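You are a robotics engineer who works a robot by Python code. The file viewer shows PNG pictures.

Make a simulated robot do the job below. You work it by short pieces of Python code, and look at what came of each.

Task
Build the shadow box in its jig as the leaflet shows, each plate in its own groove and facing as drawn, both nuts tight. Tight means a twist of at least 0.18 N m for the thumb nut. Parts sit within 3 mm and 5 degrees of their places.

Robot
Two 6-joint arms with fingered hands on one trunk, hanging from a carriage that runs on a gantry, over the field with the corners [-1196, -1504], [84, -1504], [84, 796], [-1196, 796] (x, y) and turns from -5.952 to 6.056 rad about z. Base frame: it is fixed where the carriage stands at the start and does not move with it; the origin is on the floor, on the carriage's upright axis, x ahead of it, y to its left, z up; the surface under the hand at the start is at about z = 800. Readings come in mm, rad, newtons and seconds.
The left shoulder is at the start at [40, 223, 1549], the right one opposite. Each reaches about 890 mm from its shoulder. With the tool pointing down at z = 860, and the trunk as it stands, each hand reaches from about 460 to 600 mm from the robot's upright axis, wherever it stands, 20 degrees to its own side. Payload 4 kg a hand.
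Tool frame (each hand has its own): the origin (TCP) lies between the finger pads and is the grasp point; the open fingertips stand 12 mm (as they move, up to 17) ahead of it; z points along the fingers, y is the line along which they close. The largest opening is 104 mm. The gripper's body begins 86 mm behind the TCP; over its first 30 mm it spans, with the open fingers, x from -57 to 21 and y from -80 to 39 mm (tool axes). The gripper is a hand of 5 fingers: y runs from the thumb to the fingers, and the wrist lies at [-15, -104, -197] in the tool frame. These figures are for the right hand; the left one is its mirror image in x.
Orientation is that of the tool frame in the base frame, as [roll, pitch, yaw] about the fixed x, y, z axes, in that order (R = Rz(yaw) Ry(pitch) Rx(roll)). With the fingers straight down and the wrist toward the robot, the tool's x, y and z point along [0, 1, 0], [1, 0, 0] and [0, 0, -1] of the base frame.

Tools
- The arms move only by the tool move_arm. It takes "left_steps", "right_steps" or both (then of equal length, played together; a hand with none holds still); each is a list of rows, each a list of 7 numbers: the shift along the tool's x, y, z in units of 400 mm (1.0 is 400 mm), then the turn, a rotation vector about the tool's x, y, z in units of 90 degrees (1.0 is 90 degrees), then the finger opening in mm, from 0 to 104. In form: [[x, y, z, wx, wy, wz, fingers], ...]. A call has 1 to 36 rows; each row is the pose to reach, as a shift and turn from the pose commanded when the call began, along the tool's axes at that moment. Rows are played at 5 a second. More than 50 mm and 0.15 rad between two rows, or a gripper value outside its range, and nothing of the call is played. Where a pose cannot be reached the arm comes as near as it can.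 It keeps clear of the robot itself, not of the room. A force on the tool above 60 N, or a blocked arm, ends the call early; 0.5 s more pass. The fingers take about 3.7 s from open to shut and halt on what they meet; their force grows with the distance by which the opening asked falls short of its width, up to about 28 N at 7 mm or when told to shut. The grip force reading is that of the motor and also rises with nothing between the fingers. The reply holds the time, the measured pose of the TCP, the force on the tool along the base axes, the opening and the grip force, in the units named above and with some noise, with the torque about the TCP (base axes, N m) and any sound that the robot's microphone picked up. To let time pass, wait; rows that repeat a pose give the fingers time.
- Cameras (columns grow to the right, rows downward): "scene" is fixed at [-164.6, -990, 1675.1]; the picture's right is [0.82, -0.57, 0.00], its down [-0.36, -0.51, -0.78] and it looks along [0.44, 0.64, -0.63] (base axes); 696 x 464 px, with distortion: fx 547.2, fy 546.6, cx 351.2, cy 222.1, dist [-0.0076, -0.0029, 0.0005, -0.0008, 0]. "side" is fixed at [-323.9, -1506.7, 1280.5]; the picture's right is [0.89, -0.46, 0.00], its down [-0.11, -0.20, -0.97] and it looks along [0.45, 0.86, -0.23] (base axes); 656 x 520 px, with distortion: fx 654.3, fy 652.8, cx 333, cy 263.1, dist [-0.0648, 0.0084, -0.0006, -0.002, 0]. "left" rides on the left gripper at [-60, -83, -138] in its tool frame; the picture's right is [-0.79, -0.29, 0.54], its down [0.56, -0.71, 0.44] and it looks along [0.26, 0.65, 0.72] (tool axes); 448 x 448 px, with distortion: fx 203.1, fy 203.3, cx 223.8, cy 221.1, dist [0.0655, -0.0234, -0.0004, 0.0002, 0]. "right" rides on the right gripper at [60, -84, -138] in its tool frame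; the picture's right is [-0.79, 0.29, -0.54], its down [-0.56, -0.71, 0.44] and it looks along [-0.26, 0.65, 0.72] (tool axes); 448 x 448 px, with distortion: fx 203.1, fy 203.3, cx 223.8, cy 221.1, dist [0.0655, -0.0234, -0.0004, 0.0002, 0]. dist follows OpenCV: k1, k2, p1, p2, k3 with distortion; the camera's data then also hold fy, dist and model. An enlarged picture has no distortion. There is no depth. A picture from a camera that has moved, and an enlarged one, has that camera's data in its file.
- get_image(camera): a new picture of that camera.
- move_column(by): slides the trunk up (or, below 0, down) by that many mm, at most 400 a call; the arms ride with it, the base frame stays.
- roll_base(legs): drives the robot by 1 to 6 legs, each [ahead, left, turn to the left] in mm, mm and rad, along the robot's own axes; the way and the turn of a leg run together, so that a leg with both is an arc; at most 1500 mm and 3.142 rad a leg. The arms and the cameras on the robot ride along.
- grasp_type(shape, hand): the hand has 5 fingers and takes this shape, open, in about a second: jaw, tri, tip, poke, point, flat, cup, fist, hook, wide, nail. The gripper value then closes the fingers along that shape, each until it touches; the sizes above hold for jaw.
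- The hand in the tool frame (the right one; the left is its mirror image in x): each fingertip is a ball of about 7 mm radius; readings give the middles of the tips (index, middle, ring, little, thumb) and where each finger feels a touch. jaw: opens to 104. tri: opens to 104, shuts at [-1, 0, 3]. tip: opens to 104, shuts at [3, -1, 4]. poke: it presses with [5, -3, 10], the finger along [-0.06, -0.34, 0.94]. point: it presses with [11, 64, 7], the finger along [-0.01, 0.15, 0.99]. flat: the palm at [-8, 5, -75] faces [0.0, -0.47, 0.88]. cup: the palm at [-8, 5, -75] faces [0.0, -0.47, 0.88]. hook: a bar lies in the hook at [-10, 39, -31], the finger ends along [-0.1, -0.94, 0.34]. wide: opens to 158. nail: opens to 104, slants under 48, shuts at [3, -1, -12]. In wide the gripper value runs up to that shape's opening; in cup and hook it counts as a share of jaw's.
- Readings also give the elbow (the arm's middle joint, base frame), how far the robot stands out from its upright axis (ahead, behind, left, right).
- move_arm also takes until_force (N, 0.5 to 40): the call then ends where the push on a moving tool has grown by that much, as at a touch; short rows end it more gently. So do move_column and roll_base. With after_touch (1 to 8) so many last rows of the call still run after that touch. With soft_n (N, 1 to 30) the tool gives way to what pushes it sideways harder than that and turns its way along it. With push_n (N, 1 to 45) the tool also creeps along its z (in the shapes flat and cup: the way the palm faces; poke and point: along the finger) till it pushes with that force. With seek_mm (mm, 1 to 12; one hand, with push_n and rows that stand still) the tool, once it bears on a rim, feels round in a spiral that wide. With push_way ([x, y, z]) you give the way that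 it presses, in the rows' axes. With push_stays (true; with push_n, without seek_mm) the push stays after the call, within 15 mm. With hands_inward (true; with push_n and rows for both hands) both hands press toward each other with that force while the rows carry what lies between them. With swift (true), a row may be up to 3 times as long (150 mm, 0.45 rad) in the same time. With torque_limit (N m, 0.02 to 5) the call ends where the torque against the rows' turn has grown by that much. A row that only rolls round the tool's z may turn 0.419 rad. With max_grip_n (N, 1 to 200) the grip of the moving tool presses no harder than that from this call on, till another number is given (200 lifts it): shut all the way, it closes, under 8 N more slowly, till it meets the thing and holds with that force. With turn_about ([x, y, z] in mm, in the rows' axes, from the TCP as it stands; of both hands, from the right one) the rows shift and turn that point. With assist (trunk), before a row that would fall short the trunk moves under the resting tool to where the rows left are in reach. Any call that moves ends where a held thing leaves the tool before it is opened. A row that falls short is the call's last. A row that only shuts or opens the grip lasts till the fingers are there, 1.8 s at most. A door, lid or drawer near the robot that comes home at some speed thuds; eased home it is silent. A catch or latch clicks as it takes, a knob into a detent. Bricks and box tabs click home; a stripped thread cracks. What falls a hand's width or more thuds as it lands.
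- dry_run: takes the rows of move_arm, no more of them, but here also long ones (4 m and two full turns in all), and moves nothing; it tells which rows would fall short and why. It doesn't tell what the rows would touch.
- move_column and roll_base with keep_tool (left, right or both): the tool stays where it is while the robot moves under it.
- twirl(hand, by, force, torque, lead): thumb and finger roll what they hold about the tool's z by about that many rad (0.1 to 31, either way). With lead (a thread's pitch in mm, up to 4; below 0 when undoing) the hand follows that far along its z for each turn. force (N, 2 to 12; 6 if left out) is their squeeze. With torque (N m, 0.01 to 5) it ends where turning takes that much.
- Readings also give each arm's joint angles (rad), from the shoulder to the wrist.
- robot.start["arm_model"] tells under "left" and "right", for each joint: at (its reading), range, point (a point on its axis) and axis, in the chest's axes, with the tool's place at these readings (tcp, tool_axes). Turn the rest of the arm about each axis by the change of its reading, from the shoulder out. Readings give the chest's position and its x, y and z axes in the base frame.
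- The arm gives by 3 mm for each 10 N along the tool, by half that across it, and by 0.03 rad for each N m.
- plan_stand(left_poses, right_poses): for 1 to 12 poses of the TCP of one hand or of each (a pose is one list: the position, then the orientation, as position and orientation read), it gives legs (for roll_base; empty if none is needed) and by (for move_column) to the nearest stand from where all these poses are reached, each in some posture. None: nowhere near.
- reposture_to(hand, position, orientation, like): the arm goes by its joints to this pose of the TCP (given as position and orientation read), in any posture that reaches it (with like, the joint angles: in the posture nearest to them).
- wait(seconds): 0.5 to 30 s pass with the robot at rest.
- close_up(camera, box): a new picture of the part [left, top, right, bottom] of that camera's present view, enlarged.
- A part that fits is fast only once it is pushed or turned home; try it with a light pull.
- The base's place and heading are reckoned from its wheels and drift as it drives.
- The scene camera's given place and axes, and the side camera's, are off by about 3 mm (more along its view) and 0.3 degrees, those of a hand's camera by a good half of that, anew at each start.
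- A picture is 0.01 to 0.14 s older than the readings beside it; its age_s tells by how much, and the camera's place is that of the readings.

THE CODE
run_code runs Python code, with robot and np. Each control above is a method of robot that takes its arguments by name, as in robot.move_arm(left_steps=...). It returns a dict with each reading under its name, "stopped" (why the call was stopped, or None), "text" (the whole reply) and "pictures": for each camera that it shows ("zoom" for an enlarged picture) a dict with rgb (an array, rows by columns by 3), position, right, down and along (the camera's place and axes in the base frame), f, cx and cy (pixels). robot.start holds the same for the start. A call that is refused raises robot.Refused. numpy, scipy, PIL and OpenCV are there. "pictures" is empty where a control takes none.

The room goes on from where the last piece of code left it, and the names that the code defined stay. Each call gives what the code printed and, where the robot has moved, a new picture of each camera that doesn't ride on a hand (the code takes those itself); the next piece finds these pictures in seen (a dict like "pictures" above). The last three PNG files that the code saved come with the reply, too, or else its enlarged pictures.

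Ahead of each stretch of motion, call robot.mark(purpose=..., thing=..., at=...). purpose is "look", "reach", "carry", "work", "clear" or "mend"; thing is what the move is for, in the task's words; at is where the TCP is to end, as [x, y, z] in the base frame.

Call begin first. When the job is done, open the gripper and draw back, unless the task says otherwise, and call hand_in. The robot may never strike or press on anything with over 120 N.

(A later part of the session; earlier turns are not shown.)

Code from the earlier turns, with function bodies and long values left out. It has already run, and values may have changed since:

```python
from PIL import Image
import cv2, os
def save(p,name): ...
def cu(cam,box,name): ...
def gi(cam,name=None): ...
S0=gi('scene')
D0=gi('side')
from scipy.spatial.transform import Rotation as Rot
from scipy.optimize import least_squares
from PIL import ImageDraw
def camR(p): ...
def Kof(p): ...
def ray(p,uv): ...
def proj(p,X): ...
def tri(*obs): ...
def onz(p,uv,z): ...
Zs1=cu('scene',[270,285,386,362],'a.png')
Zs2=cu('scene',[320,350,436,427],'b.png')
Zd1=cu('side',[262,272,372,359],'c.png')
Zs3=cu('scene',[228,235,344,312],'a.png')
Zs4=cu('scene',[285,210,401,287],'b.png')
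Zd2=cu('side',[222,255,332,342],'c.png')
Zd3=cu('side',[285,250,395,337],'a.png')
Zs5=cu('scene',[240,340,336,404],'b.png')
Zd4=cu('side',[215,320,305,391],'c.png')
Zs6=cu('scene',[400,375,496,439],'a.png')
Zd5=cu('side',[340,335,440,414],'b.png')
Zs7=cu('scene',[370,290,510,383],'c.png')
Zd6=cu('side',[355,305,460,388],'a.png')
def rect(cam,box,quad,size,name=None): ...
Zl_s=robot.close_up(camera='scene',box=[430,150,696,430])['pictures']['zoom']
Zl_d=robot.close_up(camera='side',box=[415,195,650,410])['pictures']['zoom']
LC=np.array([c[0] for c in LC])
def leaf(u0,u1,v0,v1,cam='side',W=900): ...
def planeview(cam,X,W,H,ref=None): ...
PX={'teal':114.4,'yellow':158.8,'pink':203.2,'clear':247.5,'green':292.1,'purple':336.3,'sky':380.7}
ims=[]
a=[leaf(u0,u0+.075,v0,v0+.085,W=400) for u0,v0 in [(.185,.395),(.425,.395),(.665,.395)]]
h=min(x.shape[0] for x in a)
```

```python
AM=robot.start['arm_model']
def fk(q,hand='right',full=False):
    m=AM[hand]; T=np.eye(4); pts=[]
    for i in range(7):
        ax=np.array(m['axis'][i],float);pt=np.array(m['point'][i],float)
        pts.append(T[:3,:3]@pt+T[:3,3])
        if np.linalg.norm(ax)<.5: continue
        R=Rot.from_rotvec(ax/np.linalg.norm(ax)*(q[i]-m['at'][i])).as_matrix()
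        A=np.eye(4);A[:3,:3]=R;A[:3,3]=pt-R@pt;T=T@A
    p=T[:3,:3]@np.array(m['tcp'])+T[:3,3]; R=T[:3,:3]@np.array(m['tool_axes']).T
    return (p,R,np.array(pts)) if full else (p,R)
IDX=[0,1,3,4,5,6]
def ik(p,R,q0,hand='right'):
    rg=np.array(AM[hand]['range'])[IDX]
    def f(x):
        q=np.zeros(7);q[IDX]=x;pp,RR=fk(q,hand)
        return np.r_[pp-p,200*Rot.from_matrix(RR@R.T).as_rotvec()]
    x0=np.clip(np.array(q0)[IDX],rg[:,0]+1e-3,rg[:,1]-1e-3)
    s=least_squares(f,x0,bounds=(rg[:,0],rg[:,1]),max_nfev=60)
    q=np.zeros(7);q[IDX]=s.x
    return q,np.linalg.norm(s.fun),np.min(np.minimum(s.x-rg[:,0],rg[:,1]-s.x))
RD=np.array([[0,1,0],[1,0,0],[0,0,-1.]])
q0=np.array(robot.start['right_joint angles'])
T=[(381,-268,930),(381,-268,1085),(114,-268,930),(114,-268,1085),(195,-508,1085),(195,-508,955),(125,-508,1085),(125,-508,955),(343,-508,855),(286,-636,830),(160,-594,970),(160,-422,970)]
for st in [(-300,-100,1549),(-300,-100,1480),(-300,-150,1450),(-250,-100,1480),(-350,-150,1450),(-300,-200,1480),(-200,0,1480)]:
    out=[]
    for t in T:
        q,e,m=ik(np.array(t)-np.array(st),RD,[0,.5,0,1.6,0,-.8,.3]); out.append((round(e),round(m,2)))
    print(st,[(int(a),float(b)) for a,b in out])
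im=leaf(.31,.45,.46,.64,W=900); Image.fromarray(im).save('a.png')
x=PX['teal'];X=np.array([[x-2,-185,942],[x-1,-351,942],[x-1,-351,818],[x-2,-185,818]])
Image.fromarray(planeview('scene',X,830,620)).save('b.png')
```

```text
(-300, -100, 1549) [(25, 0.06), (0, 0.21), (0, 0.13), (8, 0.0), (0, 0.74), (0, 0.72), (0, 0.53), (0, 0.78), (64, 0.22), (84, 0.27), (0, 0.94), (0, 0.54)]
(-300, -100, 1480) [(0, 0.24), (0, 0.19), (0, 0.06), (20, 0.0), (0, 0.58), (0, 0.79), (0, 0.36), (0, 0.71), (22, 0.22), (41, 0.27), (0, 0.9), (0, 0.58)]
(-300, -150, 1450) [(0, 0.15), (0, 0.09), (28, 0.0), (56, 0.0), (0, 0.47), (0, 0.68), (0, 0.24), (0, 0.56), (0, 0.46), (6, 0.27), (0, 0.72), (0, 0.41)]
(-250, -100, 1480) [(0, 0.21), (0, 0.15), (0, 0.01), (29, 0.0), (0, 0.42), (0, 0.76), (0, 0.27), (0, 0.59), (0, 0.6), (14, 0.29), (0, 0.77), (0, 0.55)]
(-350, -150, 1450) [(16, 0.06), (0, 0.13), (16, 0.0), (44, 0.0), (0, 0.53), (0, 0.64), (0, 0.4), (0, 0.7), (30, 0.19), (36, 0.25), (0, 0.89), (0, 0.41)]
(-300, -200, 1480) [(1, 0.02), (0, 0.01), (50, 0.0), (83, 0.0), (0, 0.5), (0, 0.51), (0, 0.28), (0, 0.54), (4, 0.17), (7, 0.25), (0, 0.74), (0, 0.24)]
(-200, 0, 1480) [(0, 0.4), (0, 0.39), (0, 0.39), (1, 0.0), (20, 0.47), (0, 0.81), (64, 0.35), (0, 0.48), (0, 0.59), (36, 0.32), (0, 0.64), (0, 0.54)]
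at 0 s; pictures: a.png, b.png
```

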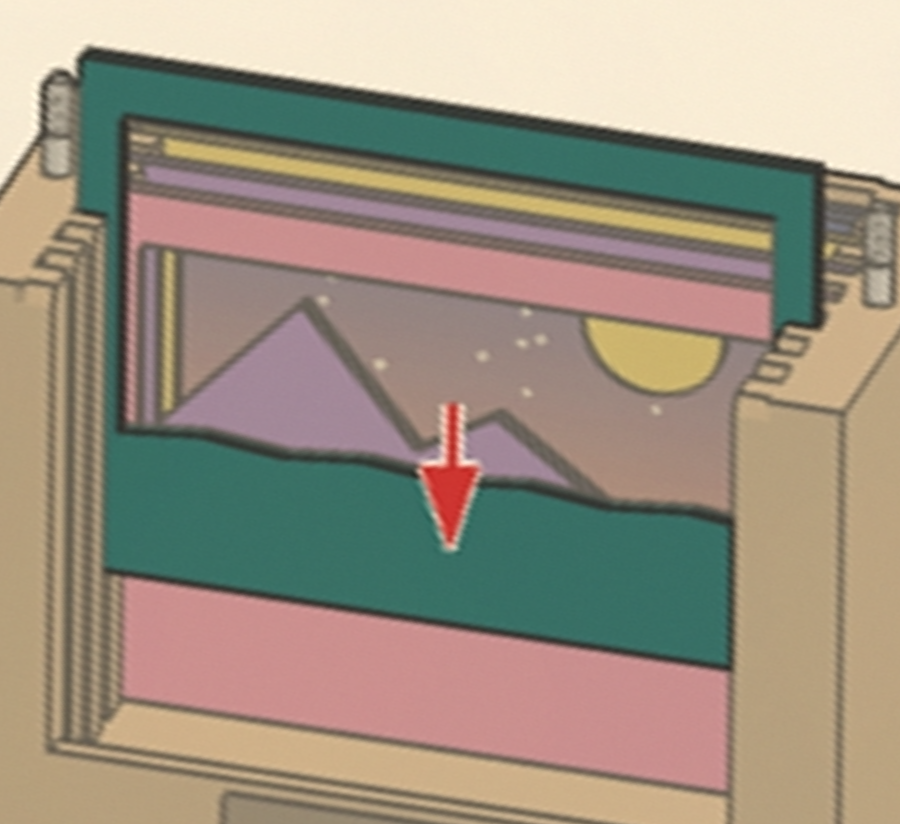

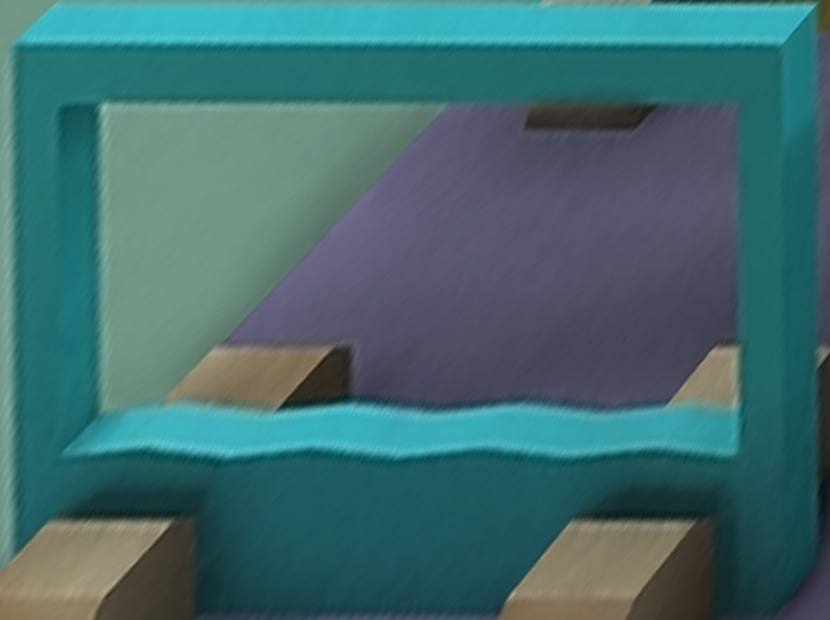

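```python
import itertools,time
def tochest(p,R,st):
    Rz=Rot.from_euler('z',st[3]).as_matrix()
    return Rz.T@(np.array(p,float)-np.array(st[:3])),Rz.T@R
def evalst(st,T,Rs=None,q0=[0,.5,0,1.6,0,-.8,.3]):
    out=[]
    for i,t in enumerate(T):
        p,R=tochest(t,RD if Rs is None else Rs[i],st)
        q,e,m=ik(p,R,q0); out.append((e,m,abs(q[5]),q))
    return out
T1=[(381,-268,930),(381,-268,1085),(114,-268,930),(114,-268,1085),(195,-508,955),(125,-508,1085),(343,-508,860),(160,-594,970)]
res=[];t0=time.time()
for x,y,z,h in itertools.product([-350,-300,-250],[-100,-50,0],[1549,1490],[0,-.2,-.4]):
    o=evalst((x,y,z,h),T1)
    res.append((round(max(a[0] for a in o)),round(min(a[1] for a in o),2),round(min(a[2] for a in o),2),(x,y,z,h)))
    if time.time()-t0>100: break
res.sort(key=lambda r:(r[0],-r[1]))
for r in res[:20]: print(r)
print(time.time()-t0)
def topview(cam,x0,x1,y0,y1,z,s=10):
    X=np.array([[x0,y1,z],[x1,y1,z],[x1,y0,z],[x0,y0,z]],float)
    im=planeview(cam,X,int((x1-x0)*s),int((y1-y0)*s))
    I=Image.fromarray(im);d=ImageDraw.Draw(I)
    for x in range(int(np.ceil(x0/5)*5),int(x1),5):
        d.line([((x-x0)*s,0),((x-x0)*s,8)],fill='red')
        if x%10==0:d.text(((x-x0)*s-8,10),str(x),fill='white')
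    for y in range(int(np.ceil(y0/5)*5),int(y1),5):
        d.line([(0,(y1-y)*s),(8,(y1-y)*s)],fill='red');d.text((10,(y1-y)*s-5),str(y),fill='white')
    return np.array(I)
Image.fromarray(np.vstack([topview('scene',100,220,-445,-408,947.8),topview('scene',100,220,-607,-570,947.8)])).save('a.png')
```

```text
(14, np.float64(0.05), np.float64(0.46), (-250, -50, 1490, 0))
(25, np.float64(0.0), np.float64(0.37), (-300, -100, 1490, 0))
(27, np.float64(0.0), np.float64(0.54), (-250, -100, 1490, 0))
(28, np.float64(0.14), np.float64(0.46), (-250, 0, 1490, 0))
(29, np.float64(0.0), np.float64(0.29), (-250, -100, 1549, 0))
(34, np.float64(0.0), np.float64(0.4), (-250, -50, 1490, -0.2))
(38, np.float64(0.11), np.float64(0.39), (-300, -50, 1490, 0))
(42, np.float64(0.12), np.float64(0.32), (-250, -50, 1549, 0))
(50, np.float64(0.07), np.float64(0.41), (-250, 0, 1490, -0.2))
(53, np.float64(0.25), np.float64(0.4), (-300, 0, 1490, 0))
(55, np.float64(0.0), np.float64(0.33), (-300, -100, 1490, -0.2))
(57, np.float64(0.0), np.float64(0.22), (-250, -100, 1549, -0.2))
(57, np.float64(0.0), np.float64(0.38), (-250, -100, 1490, -0.2))
(58, np.float64(0.26), np.float64(0.33), (-250, 0, 1549, 0))
(59, np.float64(0.0), np.float64(0.32), (-350, -100, 1490, 0))
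(61, np.float64(0.0), np.float64(0.24), (-300, -100, 1549, 0))
(66, np.float64(0.0), np.float64(0.34), (-250, -50, 1490, -0.4))
(67, np.float64(0.0), np.float64(0.35), (-300, -50, 1490, -0.2))
(70, np.float64(0.0), np.float64(0.25), (-250, -50, 1549, -0.2))
(71, np.float64(0.12), np.float64(0.34), (-350, -50, 1490, 0))
15.970404624938965
at 0 s; pictures: a.png
```

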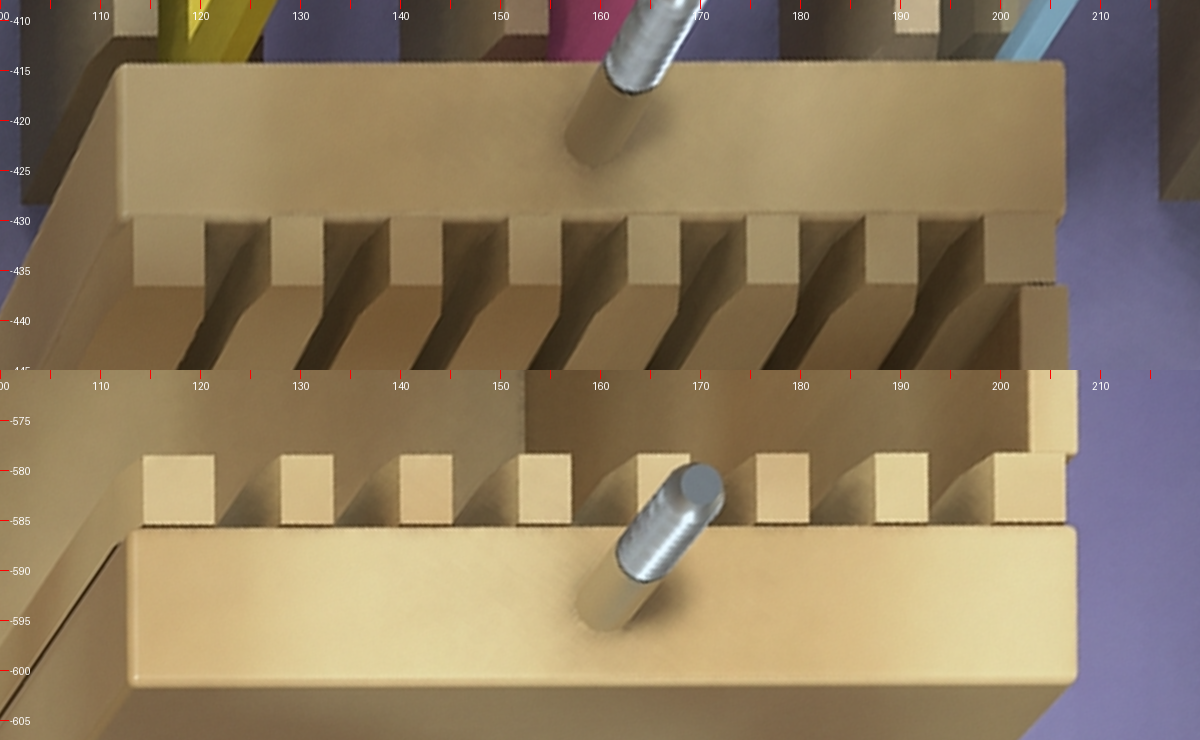

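```python
T1=[(381,-268,930),(381,-268,1085),(114,-268,930),(114,-268,1075),(195,-508,955),(124,-508,1085),(124,-508,955)]
res=[];t0=time.time()
for x,y,z,h in itertools.product([-330,-290,-250,-210],[-100,-50,0,50],[1549,1510],[.2,0,-.15]):
    o=evalst((x,y,z,h),T1,q0=[-.3,.8,0,1.6,0,-.6,.6])
    res.append((round(max(a[0] for a in o)),round(float(min(a[1] for a in o)),2),round(float(min(a[2] for a in o)),2),(x,y,z,h),o))
    if time.time()-t0>100: break
res.sort(key=lambda r:(r[0],-r[1]))
for r in res[:14]: print(r[:4])
for r in res[:2]:
    for a in r[4]: print(a[3])
print(time.time()-t0)
print(robot.plan_stand(right_poses=[list(t)+[np.pi,0,np.pi/2] for t in T1])['text'])
```

```text
(0, 0.33, 0.35, (-250, 50, 1549, 0))
(0, 0.32, 0.52, (-290, 0, 1510, 0))
(0, 0.32, 0.51, (-250, 0, 1549, 0))
(0, 0.32, 0.53, (-210, 50, 1549, -0.15))
(0, 0.31, 0.54, (-250, 50, 1510, -0.15))
(0, 0.21, 0.6, (-210, 50, 1510, -0.15))
(0, 0.2, 0.54, (-210, 0, 1549, -0.15))
(0, 0.18, 0.43, (-290, 50, 1510, 0))
(0, 0.17, 0.57, (-250, 0, 1510, -0.15))
(0, 0.16, 0.73, (-210, 0, 1510, -0.15))
(0, 0.13, 0.52, (-290, -50, 1510, 0))
(0, 0.13, 0.5, (-250, -50, 1549, 0))
(0, 0.09, 0.49, (-210, -50, 1549, 0))
(2, 0.16, 0.51, (-290, -100, 1549, 0.2))
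[ 0.63  0.08  0.    0.5   0.16 -0.49 -0.14]
[ 0.46  0.1   0.    1.29  0.11 -1.11 -0.03]
[-0.32  0.14  0.    1.7   0.12 -0.73  0.03]
[-0.38  0.25  0.    2.18  0.14 -1.15  0.16]
[ 0.04  0.64  0.    1.17  0.9  -0.67 -0.38]
[-0.69  1.27  0.    1.77  0.7  -0.35  0.59]
[-0.25  0.74  0.    1.39  0.93 -0.56 -0.23]
[ 0.74 -0.    0.    0.43 -0.01 -0.52  0.01]
[ 0.6  -0.01  0.    1.2  -0.01 -1.15  0.  ]
[-0.23 -0.01  0.    1.76 -0.01 -0.89 -0.  ]
[-0.18 -0.01  0.    2.2  -0.01 -1.37 -0.01]
[ 0.07  0.57  0.    1.34  0.67 -0.81 -0.17]
[-0.49  1.17  0.    1.92  0.7  -0.65  0.54]
[-0.21  0.68  0.    1.56  0.69 -0.71 -0.01]
18.713100910186768
legs: [[-75.0, 150.0, 0.0], [0.0, 0.0, -0.524]]
by: -300.0
at 0 s; pictures: scene, side
```

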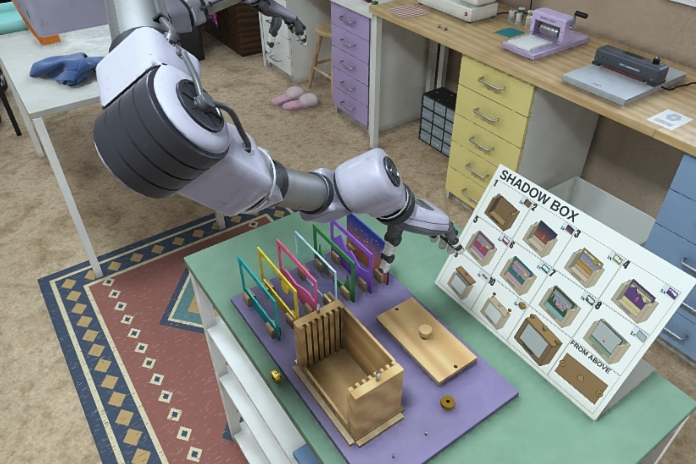

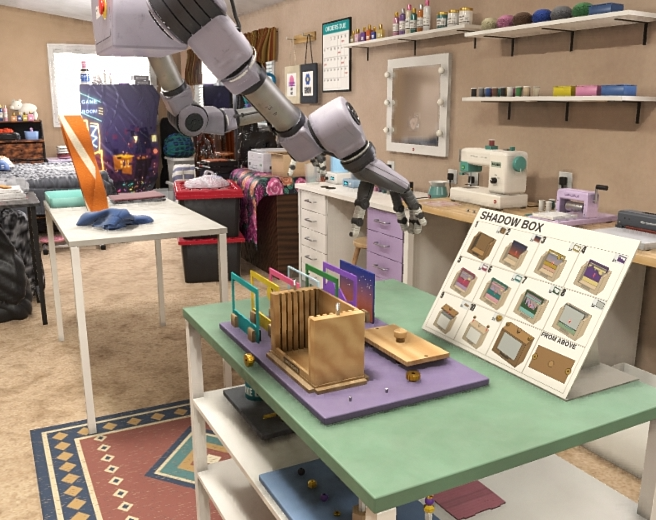

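```python
OBS={
'ffo':[(Zs1,(140,220)),(Zd1,(48,122))],'fbo':[(Zs1,(409,84)),(Zd1,(320,84))],
'fst':[(Zs1,(288,116)),(Zd1,(195,45))],'nfo':[(Zs2,(215,293)),(Zd1,(312,291))],
'nbo':[(Zs2,(502,118)),(Zd1,(612,241))],'nst':[(Zs2,(347,132)),(Zd1,(452,185))],
'tf':[(Zs3,(61,121)),(Zd2,(58,103))],'tn':[(Zs3,(282,397)),(Zd2,(213,206))],
'yf':[(Zs3,(179,71)),(Zd2,(173,90))],'yn':[(Zs3,(408,336)),(Zd2,(337,188))],
'pf':[(Zs3,(293,23)),(Zd2,(286,76))],'pn':[(Zs3,(528,277)),(Zd2,(458,171))],
'cf':[(Zs4,(64,126)),(Zd2,(395,64))],'cn':[(Zs4,(304,373)),(Zd2,(575,156))],
'gf':[(Zs4,(171,82)),(Zd2,(502,52))],'gn':[(Zs4,(415,318)),(Zd3,(314,172))],'un':[(Zs4,(522,265)),(Zd3,(423,155))],
'tb':[(Zs1,(60,335)),(Zd4,(321,171))],'sb':[(Zs4,(612,449)),(Zd3,(526,440))],
'nut1':[(Zs5,(240,272)),(Zd4,(229,297))],'jig':[(Zs5,(379,194)),(Zd4,(374,242))],
'nut2':[(Zs6,(347,188)),(Zd5,(478,251))],'pin':[(Zs6,(191,406)),(Zd5,(305,347))],
'lidn':[(Zs7,(425,378)),(Zd5,(562,137))],'lidf':[(Zs7,(133.5,95)),(Zd6,(137.5,147))],
'lidc1':[(Zs6,(283,51)),(Zd5,(438,177))],'lidc2':[(Zs7,(531,335)),(Zd6,(588,299))],'lidc3':[(Zs7,(210,36)),(Zd6,(245,119))],
'knob':[(Zs7,(275,194)),(Zd6,(282,159))],
'L0':[(Zl_s,(334,23)),(Zl_d,(194,33))],'L1':[(Zl_s,(660,213)),(Zl_d,(587,109))],
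}
def adjp(p,d):
    q=dict(p);R=Rot.from_rotvec(d[3:]).as_matrix()
    q['position']=np.array(p['position'])+d[:3]
    for k in('right','down','along'):q[k]=R@np.array(p[k])
    return q
def ba(x,ret=False):
    P={};r=[]
    for k,((a,ua),(b,ub)) in OBS.items():
        a=adjp(a,x[:6]);b=adjp(b,x[6:])
        o1,v1=ray(a,ua);o2,v2=ray(b,ub);n=np.cross(v1,v2);n/=np.linalg.norm(n)
        r.append((o1-o2)@n/(.4 if k[0]!='L' else 1.2));P[k]=tri((a,ua),(b,ub))[0]
    for g in (['tf','tn','yf','yn','pf','pn','cf','cn','gf','gn','un'],['ffo','fbo','nfo','nbo'],['fst','nst'],['lidn','lidf'],['lidc1','lidc2','lidc3'],['tb','sb']):
        z=np.array([P[k][2] for k in g]);r+=list((z-z.mean())/.4)
    r+=list(x[:3]/3)+list(x[3:6]/.004)+list(x[6:9]/3)+list(x[9:]/.004)
    return (P,r) if ret else np.array(r)
s=least_squares(ba,np.zeros(12),x_scale=[1,1,1,.001,.001,.001]*2,diff_step=None)
CAL={'scene':s.x[:6],'side':s.x[6:]}
print(s.x[:3],np.degrees(s.x[3:6]),s.x[6:9],np.degrees(s.x[9:]))
P,r=ba(s.x,True)
for i,k in enumerate(P):print(k,P[k],round(r[i]*.4,2))
def pose(r,h='right'):
    return np.array(r[h+'_position'],float),Rot.from_euler('xyz',r[h+'_orientation']).as_matrix()
def row(p0,R0_,p,R,w):
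    return [float(v) for v in np.r_[R0_.T@(np.array(p,float)-p0)/400,Rot.from_matrix(R0_.T@R).as_rotvec()/(np.pi/2),w]]
p0,Rr=pose(robot.start)
rows=[row(p0,Rr,np.array(t)+[250,0,0],RD,30) for t in [(381,-268,1000),(381,-268,930),(381,-268,1090),(195,-508,1090),(195,-508,955),(114,-268,1000),(114,-268,930),(114,-268,1090),(124,-508,1090),(124,-508,955)]]
print(robot.dry_run(right_steps=rows)['text'])
```

```text
[-0.22  0.69 -1.37] [ 0.11  0.02 -0.11] [ 0.22 -0.69  1.37] [-0.09  0.09  0.08]
ffo [ 113.38 -411.84  945.72] 0.2
fbo [ 207.61 -412.24  946.07] -0.33
fst [ 160.95 -418.65  966.4 ] 0.06
nfo [ 114.43 -598.77  945.3 ] 0.01
nbo [ 208.1  -599.45  945.83] -0.23
nst [ 161.64 -590.94  966.61] 0.1
tf [ 114.89 -187.03  933.98] 0.15
tn [ 115.61 -340.52  933.29] -0.19
yf [ 159.47 -186.46  933.58] 0.23
yn [ 160.05 -340.66  933.82] 0.27
pf [ 203.92 -186.9   933.91] -0.14
pn [ 204.69 -340.22  933.98] 0.15
cf [ 248.57 -186.65  933.47] 0.11
cn [ 248.45 -341.35  934.1 ] 0.08
gf [ 293.15 -187.    933.27] 0.01
gn [ 293.97 -339.77  933.08] -0.33
un [ 337.98 -339.79  933.99] -0.01
tb [ 114.96 -340.5   820.69] -0.28
sb [ 382.44 -339.57  820.38] -0.17
nut1 [  64.36 -405.18  816.12] -0.17
jig [ 102.46 -411.93  826.79] 0.1
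nut2 [ 287.11 -633.99  832.8 ] 0.31
pin [ 220.62 -653.69  826.99] 0.04
lidn [ 344.4  -591.32  839.73] 0.53
lidf [ 343.71 -419.27  839.64] -0.19
lidc1 [ 297.5  -598.7   839.12] -0.19
lidc2 [ 390.58 -600.14  840.24] 0.22
lidc3 [ 390.76 -411.74  839.75] 0.08
knob [ 342.76 -506.33  862.63] -0.46
L0 [ 628.52 -380.76 1064.88] 0.22
L1 [ 632.85 -797.54 1066.09] -0.08
every row is in reach
right fingertips at the last pose, as now bent (base frame): [[432.0, -497.0, 951.0], [433.0, -518.0, 950.0], [433.0, -539.0, 954.0], [429.0, -563.0, 972.0], [315.0, -508.0, 952.0]]
at 0 s; pictures: scene, side
```

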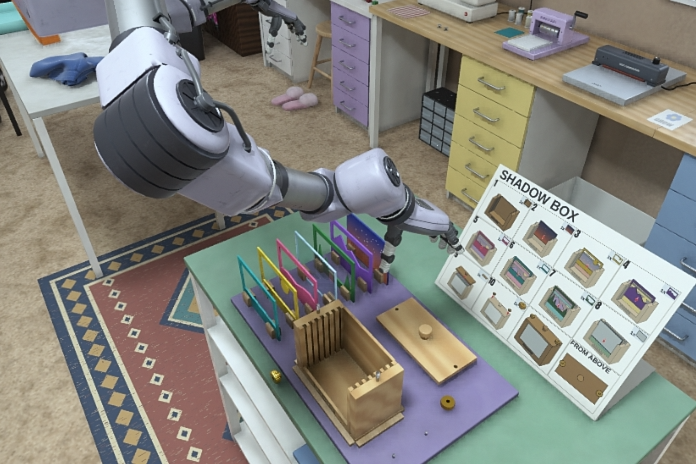

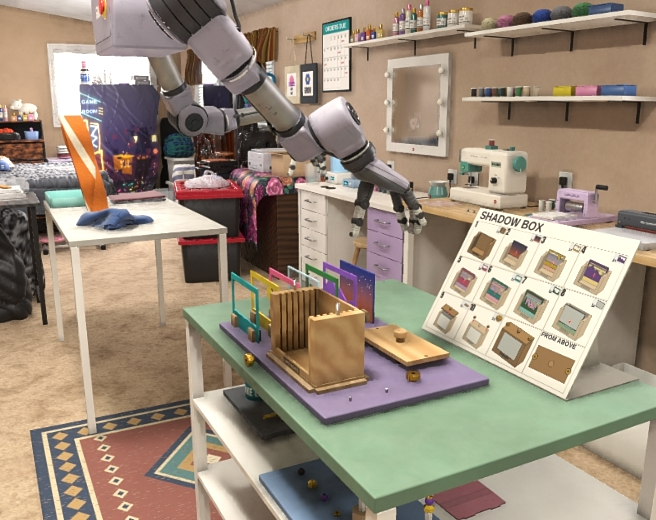

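```python
REF={'scene':adjp(S0,CAL['scene']),'side':adjp(D0,CAL['side'])}
def zoom(cam,X,half=None,pad=2):
    """calibrated enlarged picture round 3D point(s)"""
    ref=REF[cam] if cam in REF else gi(cam)
    uv=proj(ref,X);H,W=np.asarray(ref['rgb']).shape[:2]
    if half: 
        c=uv.mean(0);hh=half*H/W;box=[c[0]-half,c[1]-hh,c[0]+half,c[1]+hh]
    else: box=[uv[:,0].min()-pad,uv[:,1].min()-pad,uv[:,0].max()+pad+1,uv[:,1].max()+pad+1]
    box=[int(max(0,box[0])),int(max(0,box[1])),int(min(W,box[2])),int(min(H,box[3]))]
    p=robot.close_up(camera=cam,box=box)['pictures']['zoom']
    return adjp(p,CAL[cam]) if cam in CAL else p
def draw(p,pts=(),segs=(),balls=(),s=1,col=(255,0,0)):
    im=np.asarray(p['rgb']).astype(np.uint8).copy()
    if s!=1: im=cv2.resize(im,None,fx=s,fy=s,interpolation=cv2.INTER_CUBIC)
    f=lambda X:(proj(p,X)+.5)*s-.5
    I=lambda u:(int(round(u[0]*16)),int(round(u[1]*16)))
    for X in pts: cv2.circle(im,I(f(X)[0]),24,col,-1,cv2.LINE_AA,4)
    for a,b in segs: u=f([a,b]);cv2.line(im,I(u[0]),I(u[1]),col,1,cv2.LINE_AA,4)
    for X,rad in balls:
        d=(np.array(X)-p['position'])@np.array(p['along']);cv2.circle(im,I(f(X)[0]),int(16*s*rad*p['f']/d),col,1,cv2.LINE_AA,4)
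    return im
def hs(ims,name):
    h=max(i.shape[0] for i in ims)
    Image.fromarray(np.hstack([np.pad(i,((0,h-i.shape[0]),(0,0),(0,0))) for i in ims])).save(name)
def tips(r,h='right'):
    p,R=pose(r,h);return p+np.array(r[h+'_fingertips'])@R.T
tp=tips(robot.start);print(tp)
A=zoom('scene',tp,58);B=zoom('side',tp,55)
hs([draw(A,balls=[(t,7) for t in tp]),draw(B,balls=[(t,7) for t in tp])],'a.png')
```

```text
[[ 374.91 -470.45 1057.43]
 [ 376.99 -492.05 1055.64]
 [ 376.28 -513.15 1059.73]
 [ 371.65 -536.74 1077.53]
 [ 258.4  -482.35 1057.86]]
at 0 s; pictures: a.png
```

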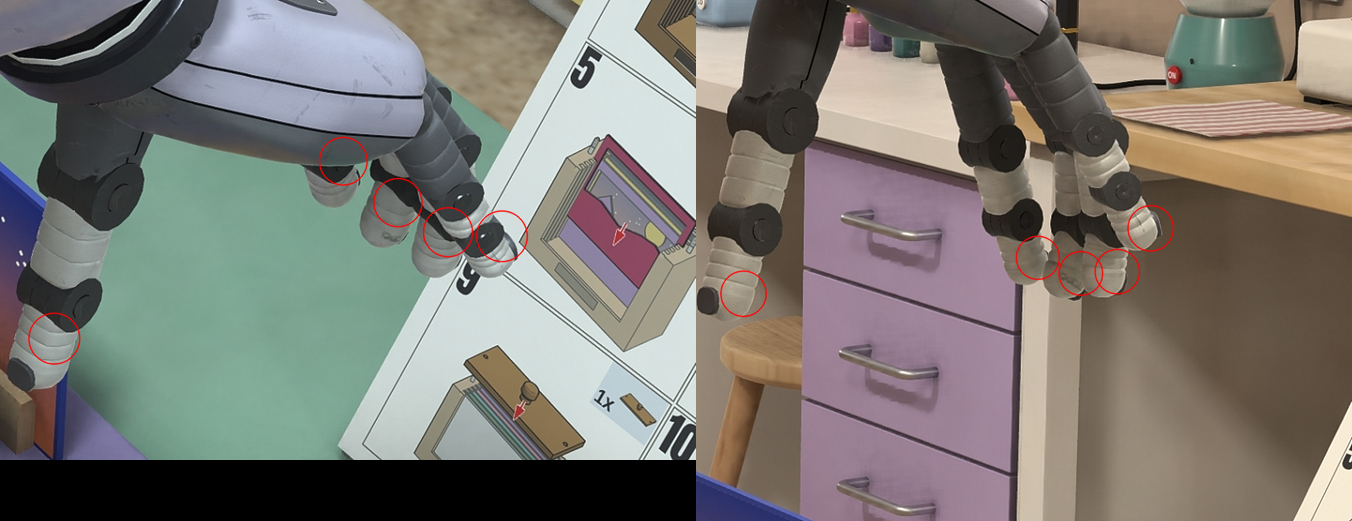

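```python
for t,a,b in zip(tp,[(333,184),(385,224),(437,253),(492,256),(38,362)],[(336,264),(372,278),(408,275),(444,229),(28,297)]):
    X,e=tri((A,a),(B,b));print(X,e,X-t)
ims=[]
ZR={}
for k in ['lidf','nut2','lidc3','sb','pin','L0']:
    z=zoom('right',P[k],37);ZR[k]=z
    ims.append(draw(z,pts=[P[j] for j in P if np.linalg.norm(P[j]-P[k])<100]))
Image.fromarray(np.vstack([np.hstack(ims[:3]),np.hstack(ims[3:])])).save('a.png')
```

```text
[ 367.67 -476.16 1056.42] [1.19, 1.19] [-7.24 -5.71 -1.01]
[ 368.2  -497.14 1055.44] [0.52, 0.52] [-8.79 -5.09 -0.2 ]
[ 367.48 -518.47 1060.06] [0.21, 0.21] [-8.8  -5.32  0.33]
[ 363.31 -542.26 1078.53] [0.52, 0.52] [-8.33 -5.51  1.  ]
[ 248.57 -487.93 1058.5 ] [0.03, 0.03] [-9.84 -5.57  0.64]
at 0 s; pictures: a.png
```

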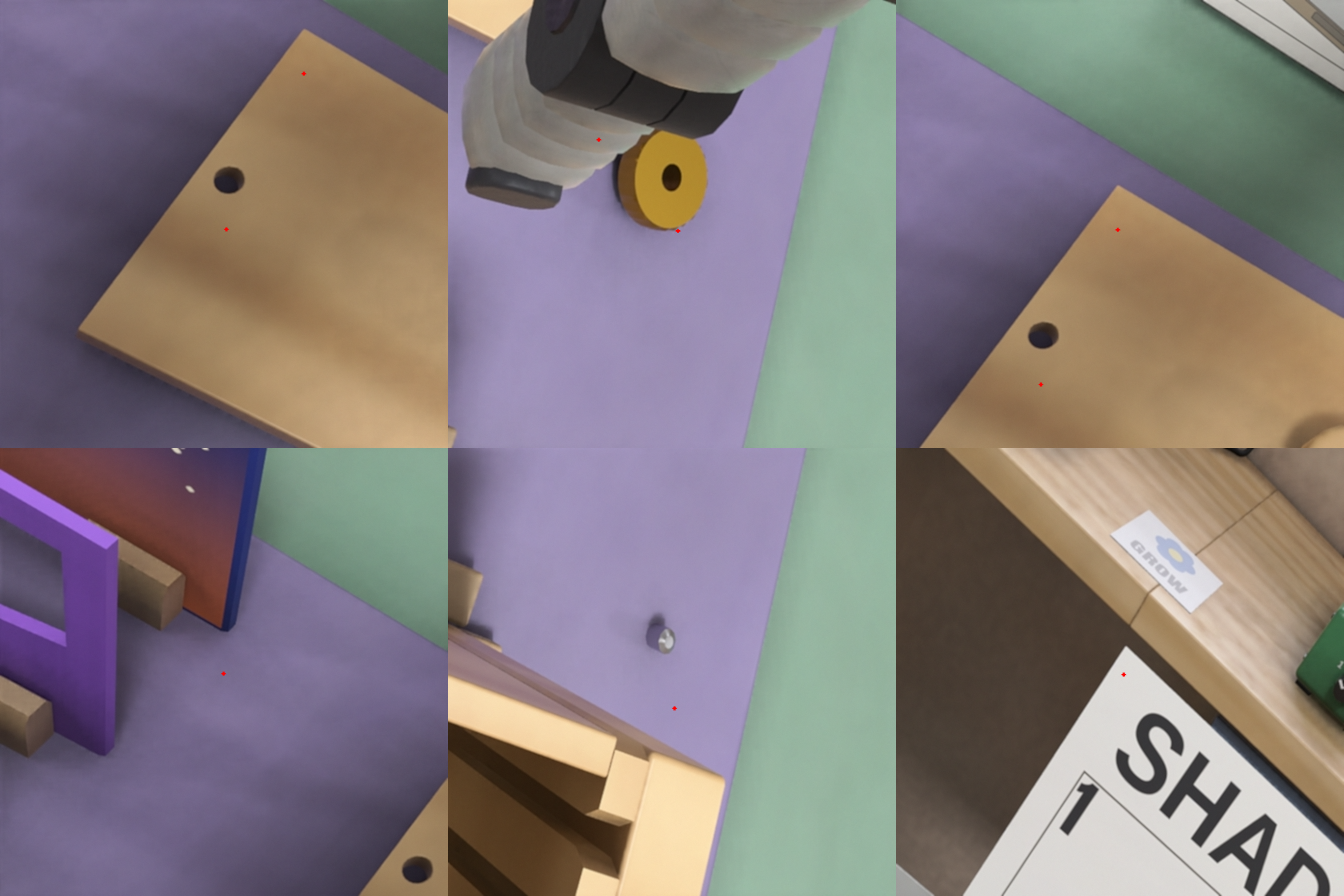

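```python
def unadj(p,d):
    q=dict(p);R=Rot.from_rotvec(d[3:]).as_matrix().T
    q['position']=np.array(p['position'])-d[:3]
    for k in('right','down','along'):q[k]=R@np.array(p[k])
    return q
Araw=unadj(A,CAL['scene']);Braw=unadj(B,CAL['side'])
TIPOBS=[(t,Araw,a,Braw,b) for t,a,b in zip(tp,[(333,184),(385,224),(437,253),(492,256),(38,362)],[(336,264),(372,278),(408,275),(444,229),(28,297)])]
HOBS={'lidf':(ZR['lidf'],(229.5,180)),'lidc3':(ZR['lidf'],(304,29)),'nut2':(ZR['nut2'],(672-448,177)),'sb':(ZR['sb'],(228,631-448)),'un':(ZR['sb'],(112,543-448)),'pin':(ZR['pin'],(668-448,641-448)),'L0':(ZR['L0'],(1126-896,646-448)),'nbo':(ZR['pin'],(725-448,777-448))}
KEYS=list(OBS)
def ba2(x,ret=False):
    cs,cd,ch=x[:6],x[6:12],x[12:18];r=[];Pn={}
    for k in KEYS:
        (a,ua),(b,ub)=OBS[k]
        ob=[(adjp(a,cs),ua),(adjp(b,cd),ub)]
        if k in HOBS: ob.append((adjp(HOBS[k][0],ch),HOBS[k][1]))
        X=tri(*ob)[0];Pn[k]=X
        for p,u in ob:
            o,v=ray(p,u);r+=list((X-o-v*((X-o)@v))/(.3 if k[0]!='L' else .9))
    for t,a,ua,b,ub in TIPOBS:
        r+=list((tri((adjp(a,cs),ua),(adjp(b,cd),ub))[0]-t)/1.2)
    for g in (['tf','tn','yf','yn','pf','pn','cf','cn','gf','gn','un'],['ffo','fbo','nfo','nbo'],['fst','nst'],['lidn','lidf'],['lidc1','lidc2','lidc3'],['tb','sb']):
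        z=np.array([Pn[k][2] for k in g]);r+=list((z-z.mean())/.4)
    r+=list(cs[:3]/3.5)+list(cs[3:]/.005)+list(cd[:3]/3.5)+list(cd[3:]/.005)+list(ch[:3]/2)+list(ch[3:]/.003)
    return (Pn,r) if ret else np.array(r)
s=least_squares(ba2,np.r_[CAL['scene'],CAL['side'],np.zeros(6)],x_scale=[1,1,1,.001,.001,.001]*3)
for i in range(3):print(s.x[6*i:6*i+3],np.degrees(s.x[6*i+3:6*i+6]))
print(s.cost)
CAL={'scene':s.x[:6],'side':s.x[6:12]};CH=s.x[12:18]
REF={'scene':adjp(S0,CAL['scene']),'side':adjp(D0,CAL['side'])}
P,r=ba2(s.x,True)
for k in P:print(k,P[k])
def planeview(cam,X,W,H):
    p=zoom(cam,X)
    uv=proj(p,X)
    M=cv2.getPerspectiveTransform(uv.astype(np.float32),np.array([[0,0],[W,0],[W,H],[0,H]],np.float32))
    return cv2.warpPerspective(np.asarray(p['rgb']).astype(np.uint8),M,(W,H),flags=cv2.INTER_CUBIC)
ZT=np.mean([P[k][2] for k in ['ffo','fbo','nfo','nbo']]);print(ZT)
Image.fromarray(np.vstack([topview('scene',110,230,-435,-398,ZT),topview('scene',110,230,-600,-563,ZT)])).save('a.png')
```

```text
[3.92 2.82 0.91] [ 0.2  -0.04 -0.19]
[ 2.95 -0.6   1.34] [-0.05  0.04 -0.01]
[-2.67  0.38  0.74] [-0.07  0.05 -0.11]
20.890585975025747
ffo [ 120.86 -405.36  944.6 ]
fbo [ 215.71 -405.86  945.  ]
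fst [ 168.7  -412.3   965.44]
nfo [ 121.56 -593.57  944.1 ]
nbo [ 216.12 -593.99  944.35]
nst [ 169.06 -585.79  965.58]
tf [ 122.84 -178.8   932.84]
tn [ 123.26 -333.49  932.11]
yf [ 167.73 -178.27  932.46]
yn [ 168.   -333.67  932.66]
pf [ 212.48 -178.75  932.82]
pn [ 212.93 -333.28  932.85]
cf [ 257.44 -178.54  932.4 ]
cn [ 256.98 -334.46  932.99]
gf [ 302.34 -178.93  932.22]
gn [ 302.81 -332.92  932.  ]
un [ 347.16 -333.1   933.  ]
tb [ 122.74 -333.26  818.74]
sb [ 391.86 -332.67  818.6 ]
nut1 [  71.69 -398.35  814.09]
jig [ 110.01 -405.21  824.85]
nut2 [ 295.28 -629.23  831.11]
pin [ 228.43 -648.88  825.14]
lidn [ 353.18 -586.16  837.95]
lidf [ 352.83 -412.92  837.94]
lidc1 [ 305.95 -593.54  837.3 ]
lidc2 [ 399.64 -595.1   838.49]
lidc3 [ 400.49 -404.97  837.79]
knob [ 351.67 -500.63  861.04]
L0 [ 637.82 -376.59 1066.09]
L1 [ 642.67 -794.51 1065.9 ]
944.5116471133588
at 0 s; pictures: a.png
```

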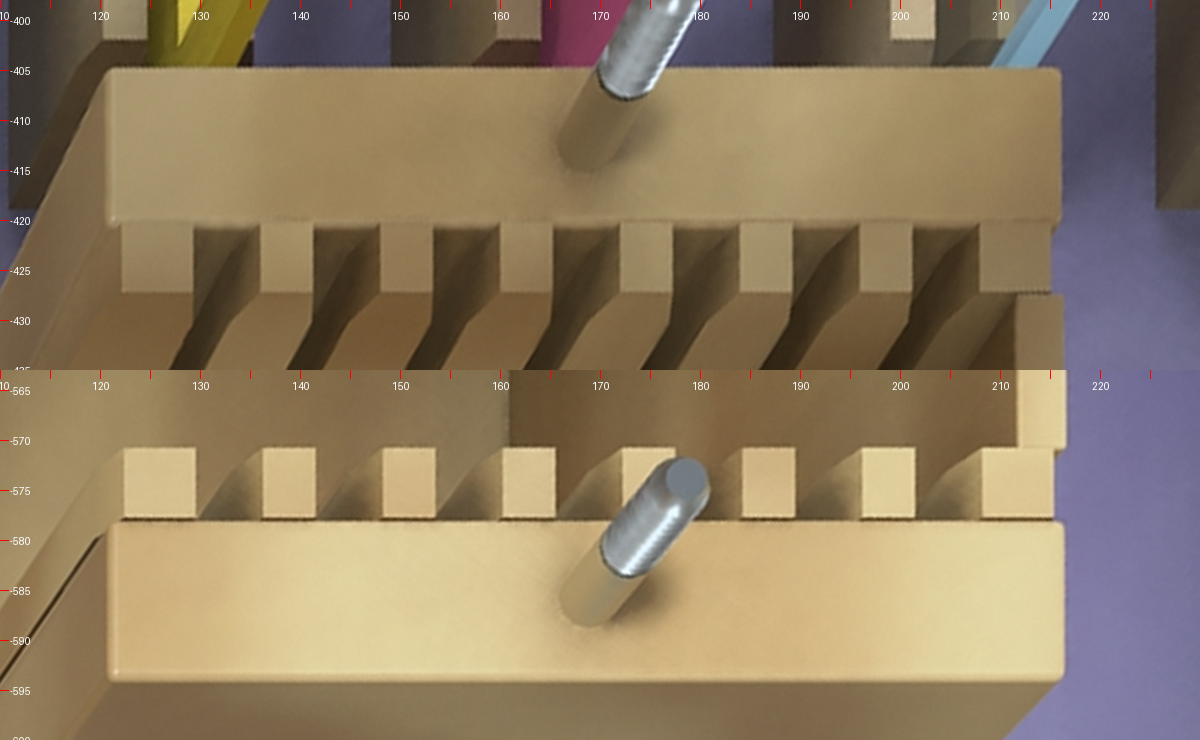

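```python
from scipy.spatial.transform import Slerp
PX={'teal':123.05,'yellow':167.9,'pink':212.7,'clear':257.4,'green':302.4,'purple':347.1,'sky':391.9}
PY=-256.1;PZ=932.6;GY=-499.0
GX={k:132.75+12*(6-i) for i,k in enumerate(['sky','yellow','purple','pink','teal','green','clear'])}
LAST=robot.start
def show(r):
    print('t',r['clock'],'stop',r['stopped'],'p',r['right_position'],'o',r['right_orientation'],'F',r['right_force'],'M',r['right_moment'],'w',r['right_width'],'g',r['right_grip_force'])
    for l in r['text'].split('\n'):
        if not l.startswith(('left_','right_pos','right_ori','right_force','right_moment','right_width','right_grip_f','right_shape','right_elbow','clock','stands','chest axes','trunk')): print('   ',l)
def path(wps,v=40,w=.12,blend=25,w0=None,vend=None,acc=16):
    """wps: list of (pos,R,opening) -> rows of a smooth path from the present pose"""
    p0,Rq=pose(LAST)
    Ps=[p0]+[np.array(a[0],float) for a in wps];Rs=[Rq]+[a[1] for a in wps];Ws=[wps[0][2] if w0 is None else w0]+[a[2] for a in wps]
    L=[0]
    for i in range(len(wps)):
        L.append(L[-1]+max(np.linalg.norm(Ps[i+1]-Ps[i]),Rot.from_matrix(Rs[i].T@Rs[i+1]).magnitude()*v/w,1e-3))
    L=np.array(L);sl=Slerp(L,Rot.from_matrix(np.array(Rs)));Ps=np.array(Ps)
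    lin=lambda s:np.array([np.interp(s,L,Ps[:,j]) for j in range(3)])
    def pos(s):
        for i in range(1,len(L)-1):
            b=min(blend,(L[i]-L[i-1])/2,(L[i+1]-L[i])/2)
            if abs(s-L[i])<b:
                t=(s-L[i]+b)/(2*b);return (1-t)**2*lin(L[i]-b)+2*t*(1-t)*Ps[i]+t*t*lin(L[i]+b)
        return lin(s)
    n=1
    while True:
        st=np.array([min(v,acc*(i+1),(vend or acc*.6)+acc*.8*(n-1-i)) for i in range(n)],float)
        if st.sum()>=L[-1]:break
        n+=1
    ss=np.minimum(np.cumsum(st)*L[-1]/st.sum(),L[-1])
    return [row(p0,Rq,pos(s),sl(s).as_matrix(),np.interp(s,L,Ws)) for s in ss]
def go(wps,v=40,w=.12,blend=25,w0=None,vend=None,acc=16,hold=0,quiet=False,**kw):
    global LAST
    rows=path(wps,v,w,blend,w0,vend,acc);rows+=[rows[-1]]*hold
    LAST=robot.move_arm(right_steps=rows,**kw)
    if not quiet:show(LAST)
    return LAST
def grip(wd,n=1,**kw):
    global LAST
    LAST=robot.move_arm(right_steps=[[0,0,0,0,0,0,wd]]*n,**kw);show(LAST);return LAST
robot.mark(purpose='reach',thing='sky plate',at=[PX['sky'],PY,PZ-2])
LAST=robot.roll_base(legs=[[-250,0,0]],keep_tool='right');show(LAST)
LAST=robot.grasp_type(shape='tri',hand='right');show(LAST)
go([((PX['sky'],PY,1000),RD,45),((PX['sky'],PY,958),RD,26)],w0=104,blend=40,v=32)
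def seetips(name='a.png',extra=(),off=np.zeros(3)):
    tp=tips(LAST)+off;c=pose(LAST)[0]+off
    A=zoom('scene',c,58);B=zoom('side',c,55)
    hs([draw(A,pts=extra,balls=[(t,7) for t in tp]),draw(B,pts=extra,balls=[(t,7) for t in tp])],name);return A,B
A,B=seetips();H1=gi('right','b.png')
```

```text
t 5.9 stop None p [316.8, -481.5, 1059.4] o [3.141, 0.0, 1.572] F [-0.1, 0.4, 0.2] M [0.01, -0.02, -0.04] w 103.6 g 0.1
    right_fingertips: [[11.7, 57.3, 2.8], [-9.9, 59.4, 4.6], [-31.0, 58.7, 0.5], [-54.6, 54.1, -17.3], [-0.3, -59.2, 2.3]]
    right_joint angles: [0.319, 0.482, 0.0, 1.29, 0.55, -1.0, -0.154]
    robot x, y, heading: [-248.4, 0.6, -0.002]
    chest position: [-249.7, -0.1, 1547.6]
t 6.8 stop None p [316.8, -481.5, 1059.4] o [3.141, 0.0, 1.572] F [0.3, 0.4, -0.9] M [-0.01, 0.04, 0.01] w 103.9 g 0.1
    right_fingertips: [[11.7, 57.3, 2.8], [-9.9, 59.4, 4.6], [-26.8, -7.0, -50.0], [-42.0, -9.7, -55.5], [-0.3, -59.2, 2.3]]
    right_joint angles: [0.319, 0.482, 0.0, 1.29, 0.548, -0.998, -0.154]
    robot x, y, heading: [-248.5, 0.6, -0.002]
    chest position: [-249.7, -0.1, 1547.6]
t 9.5 stop None p [395.1, -255.6, 959.5] o [3.141, 0.0, 1.572] F [0.2, -0.7, -0.5] M [0.01, -0.01, 0.0] w 29.6 g 0.1
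    right_fingertips: [[7.1, 19.0, 2.6], [-9.5, 21.1, 2.4], [-26.4, -6.8, -56.2], [-41.8, -9.5, -61.5], [-0.4, -19.8, 1.2]]
    right_joint angles: [0.571, -0.023, 0.0, 0.702, -0.037, -0.625, 0.028]
    right joints allow a turn about the tool's z of: [0.873, -0.524]
    robot x, y, heading: [-248.5, 0.6, -0.002]
    chest position: [-249.7, -0.2, 1547.6]
at 10 s; pictures: scene, side, a.png, b.png
```

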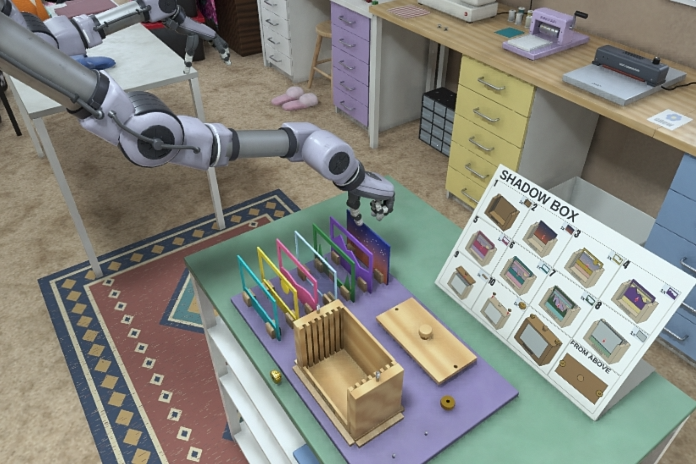

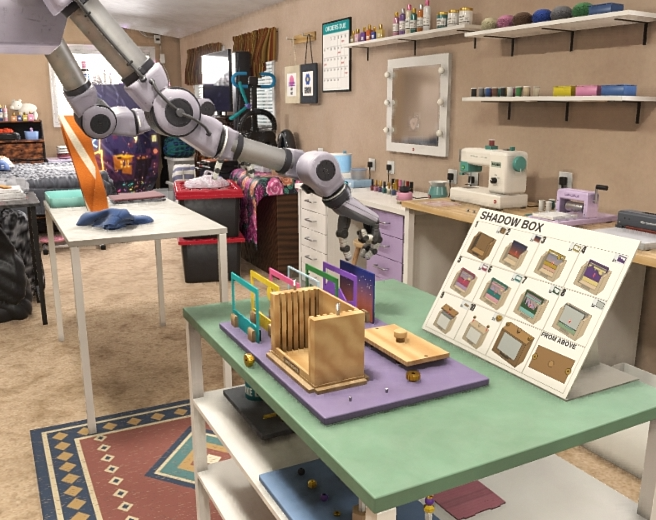

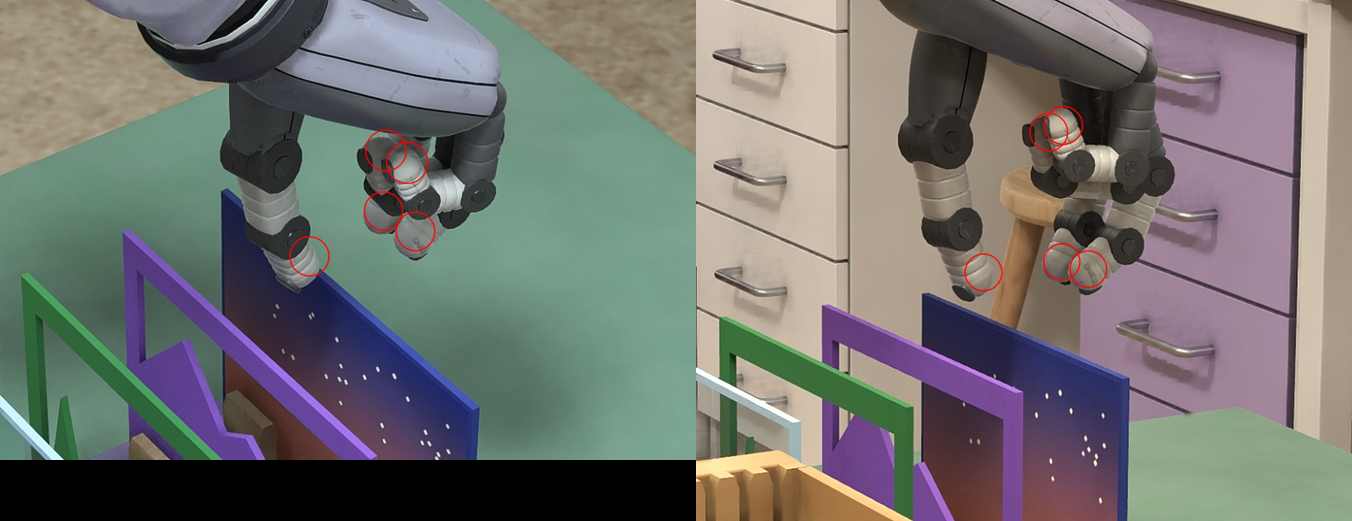

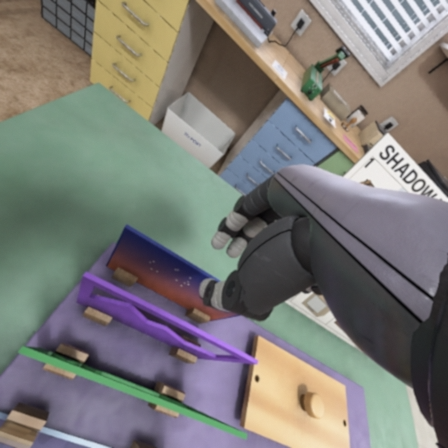

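```python
def rd():
    global LAST
    r=robot.get_image(camera='right')
    if 'right_position' in r: LAST=r
    return r
r=rd();print(r['text'])
A,B=seetips()
z=zoom('right',[[PX['sky'],PY+77,PZ],[PX['green'],PY-77,PZ],[PX['green'],PY+77,PZ]],pad=10)
pts=[[PX[k],PY+s*77.5,PZ] for k in ('sky','purple','green') for s in(-1,1)]
hs([draw(adjp(z,CH),pts=pts,s=2)],'b.png')
```

```text
taken
at 10 s; pictures: a.png, b.png
```

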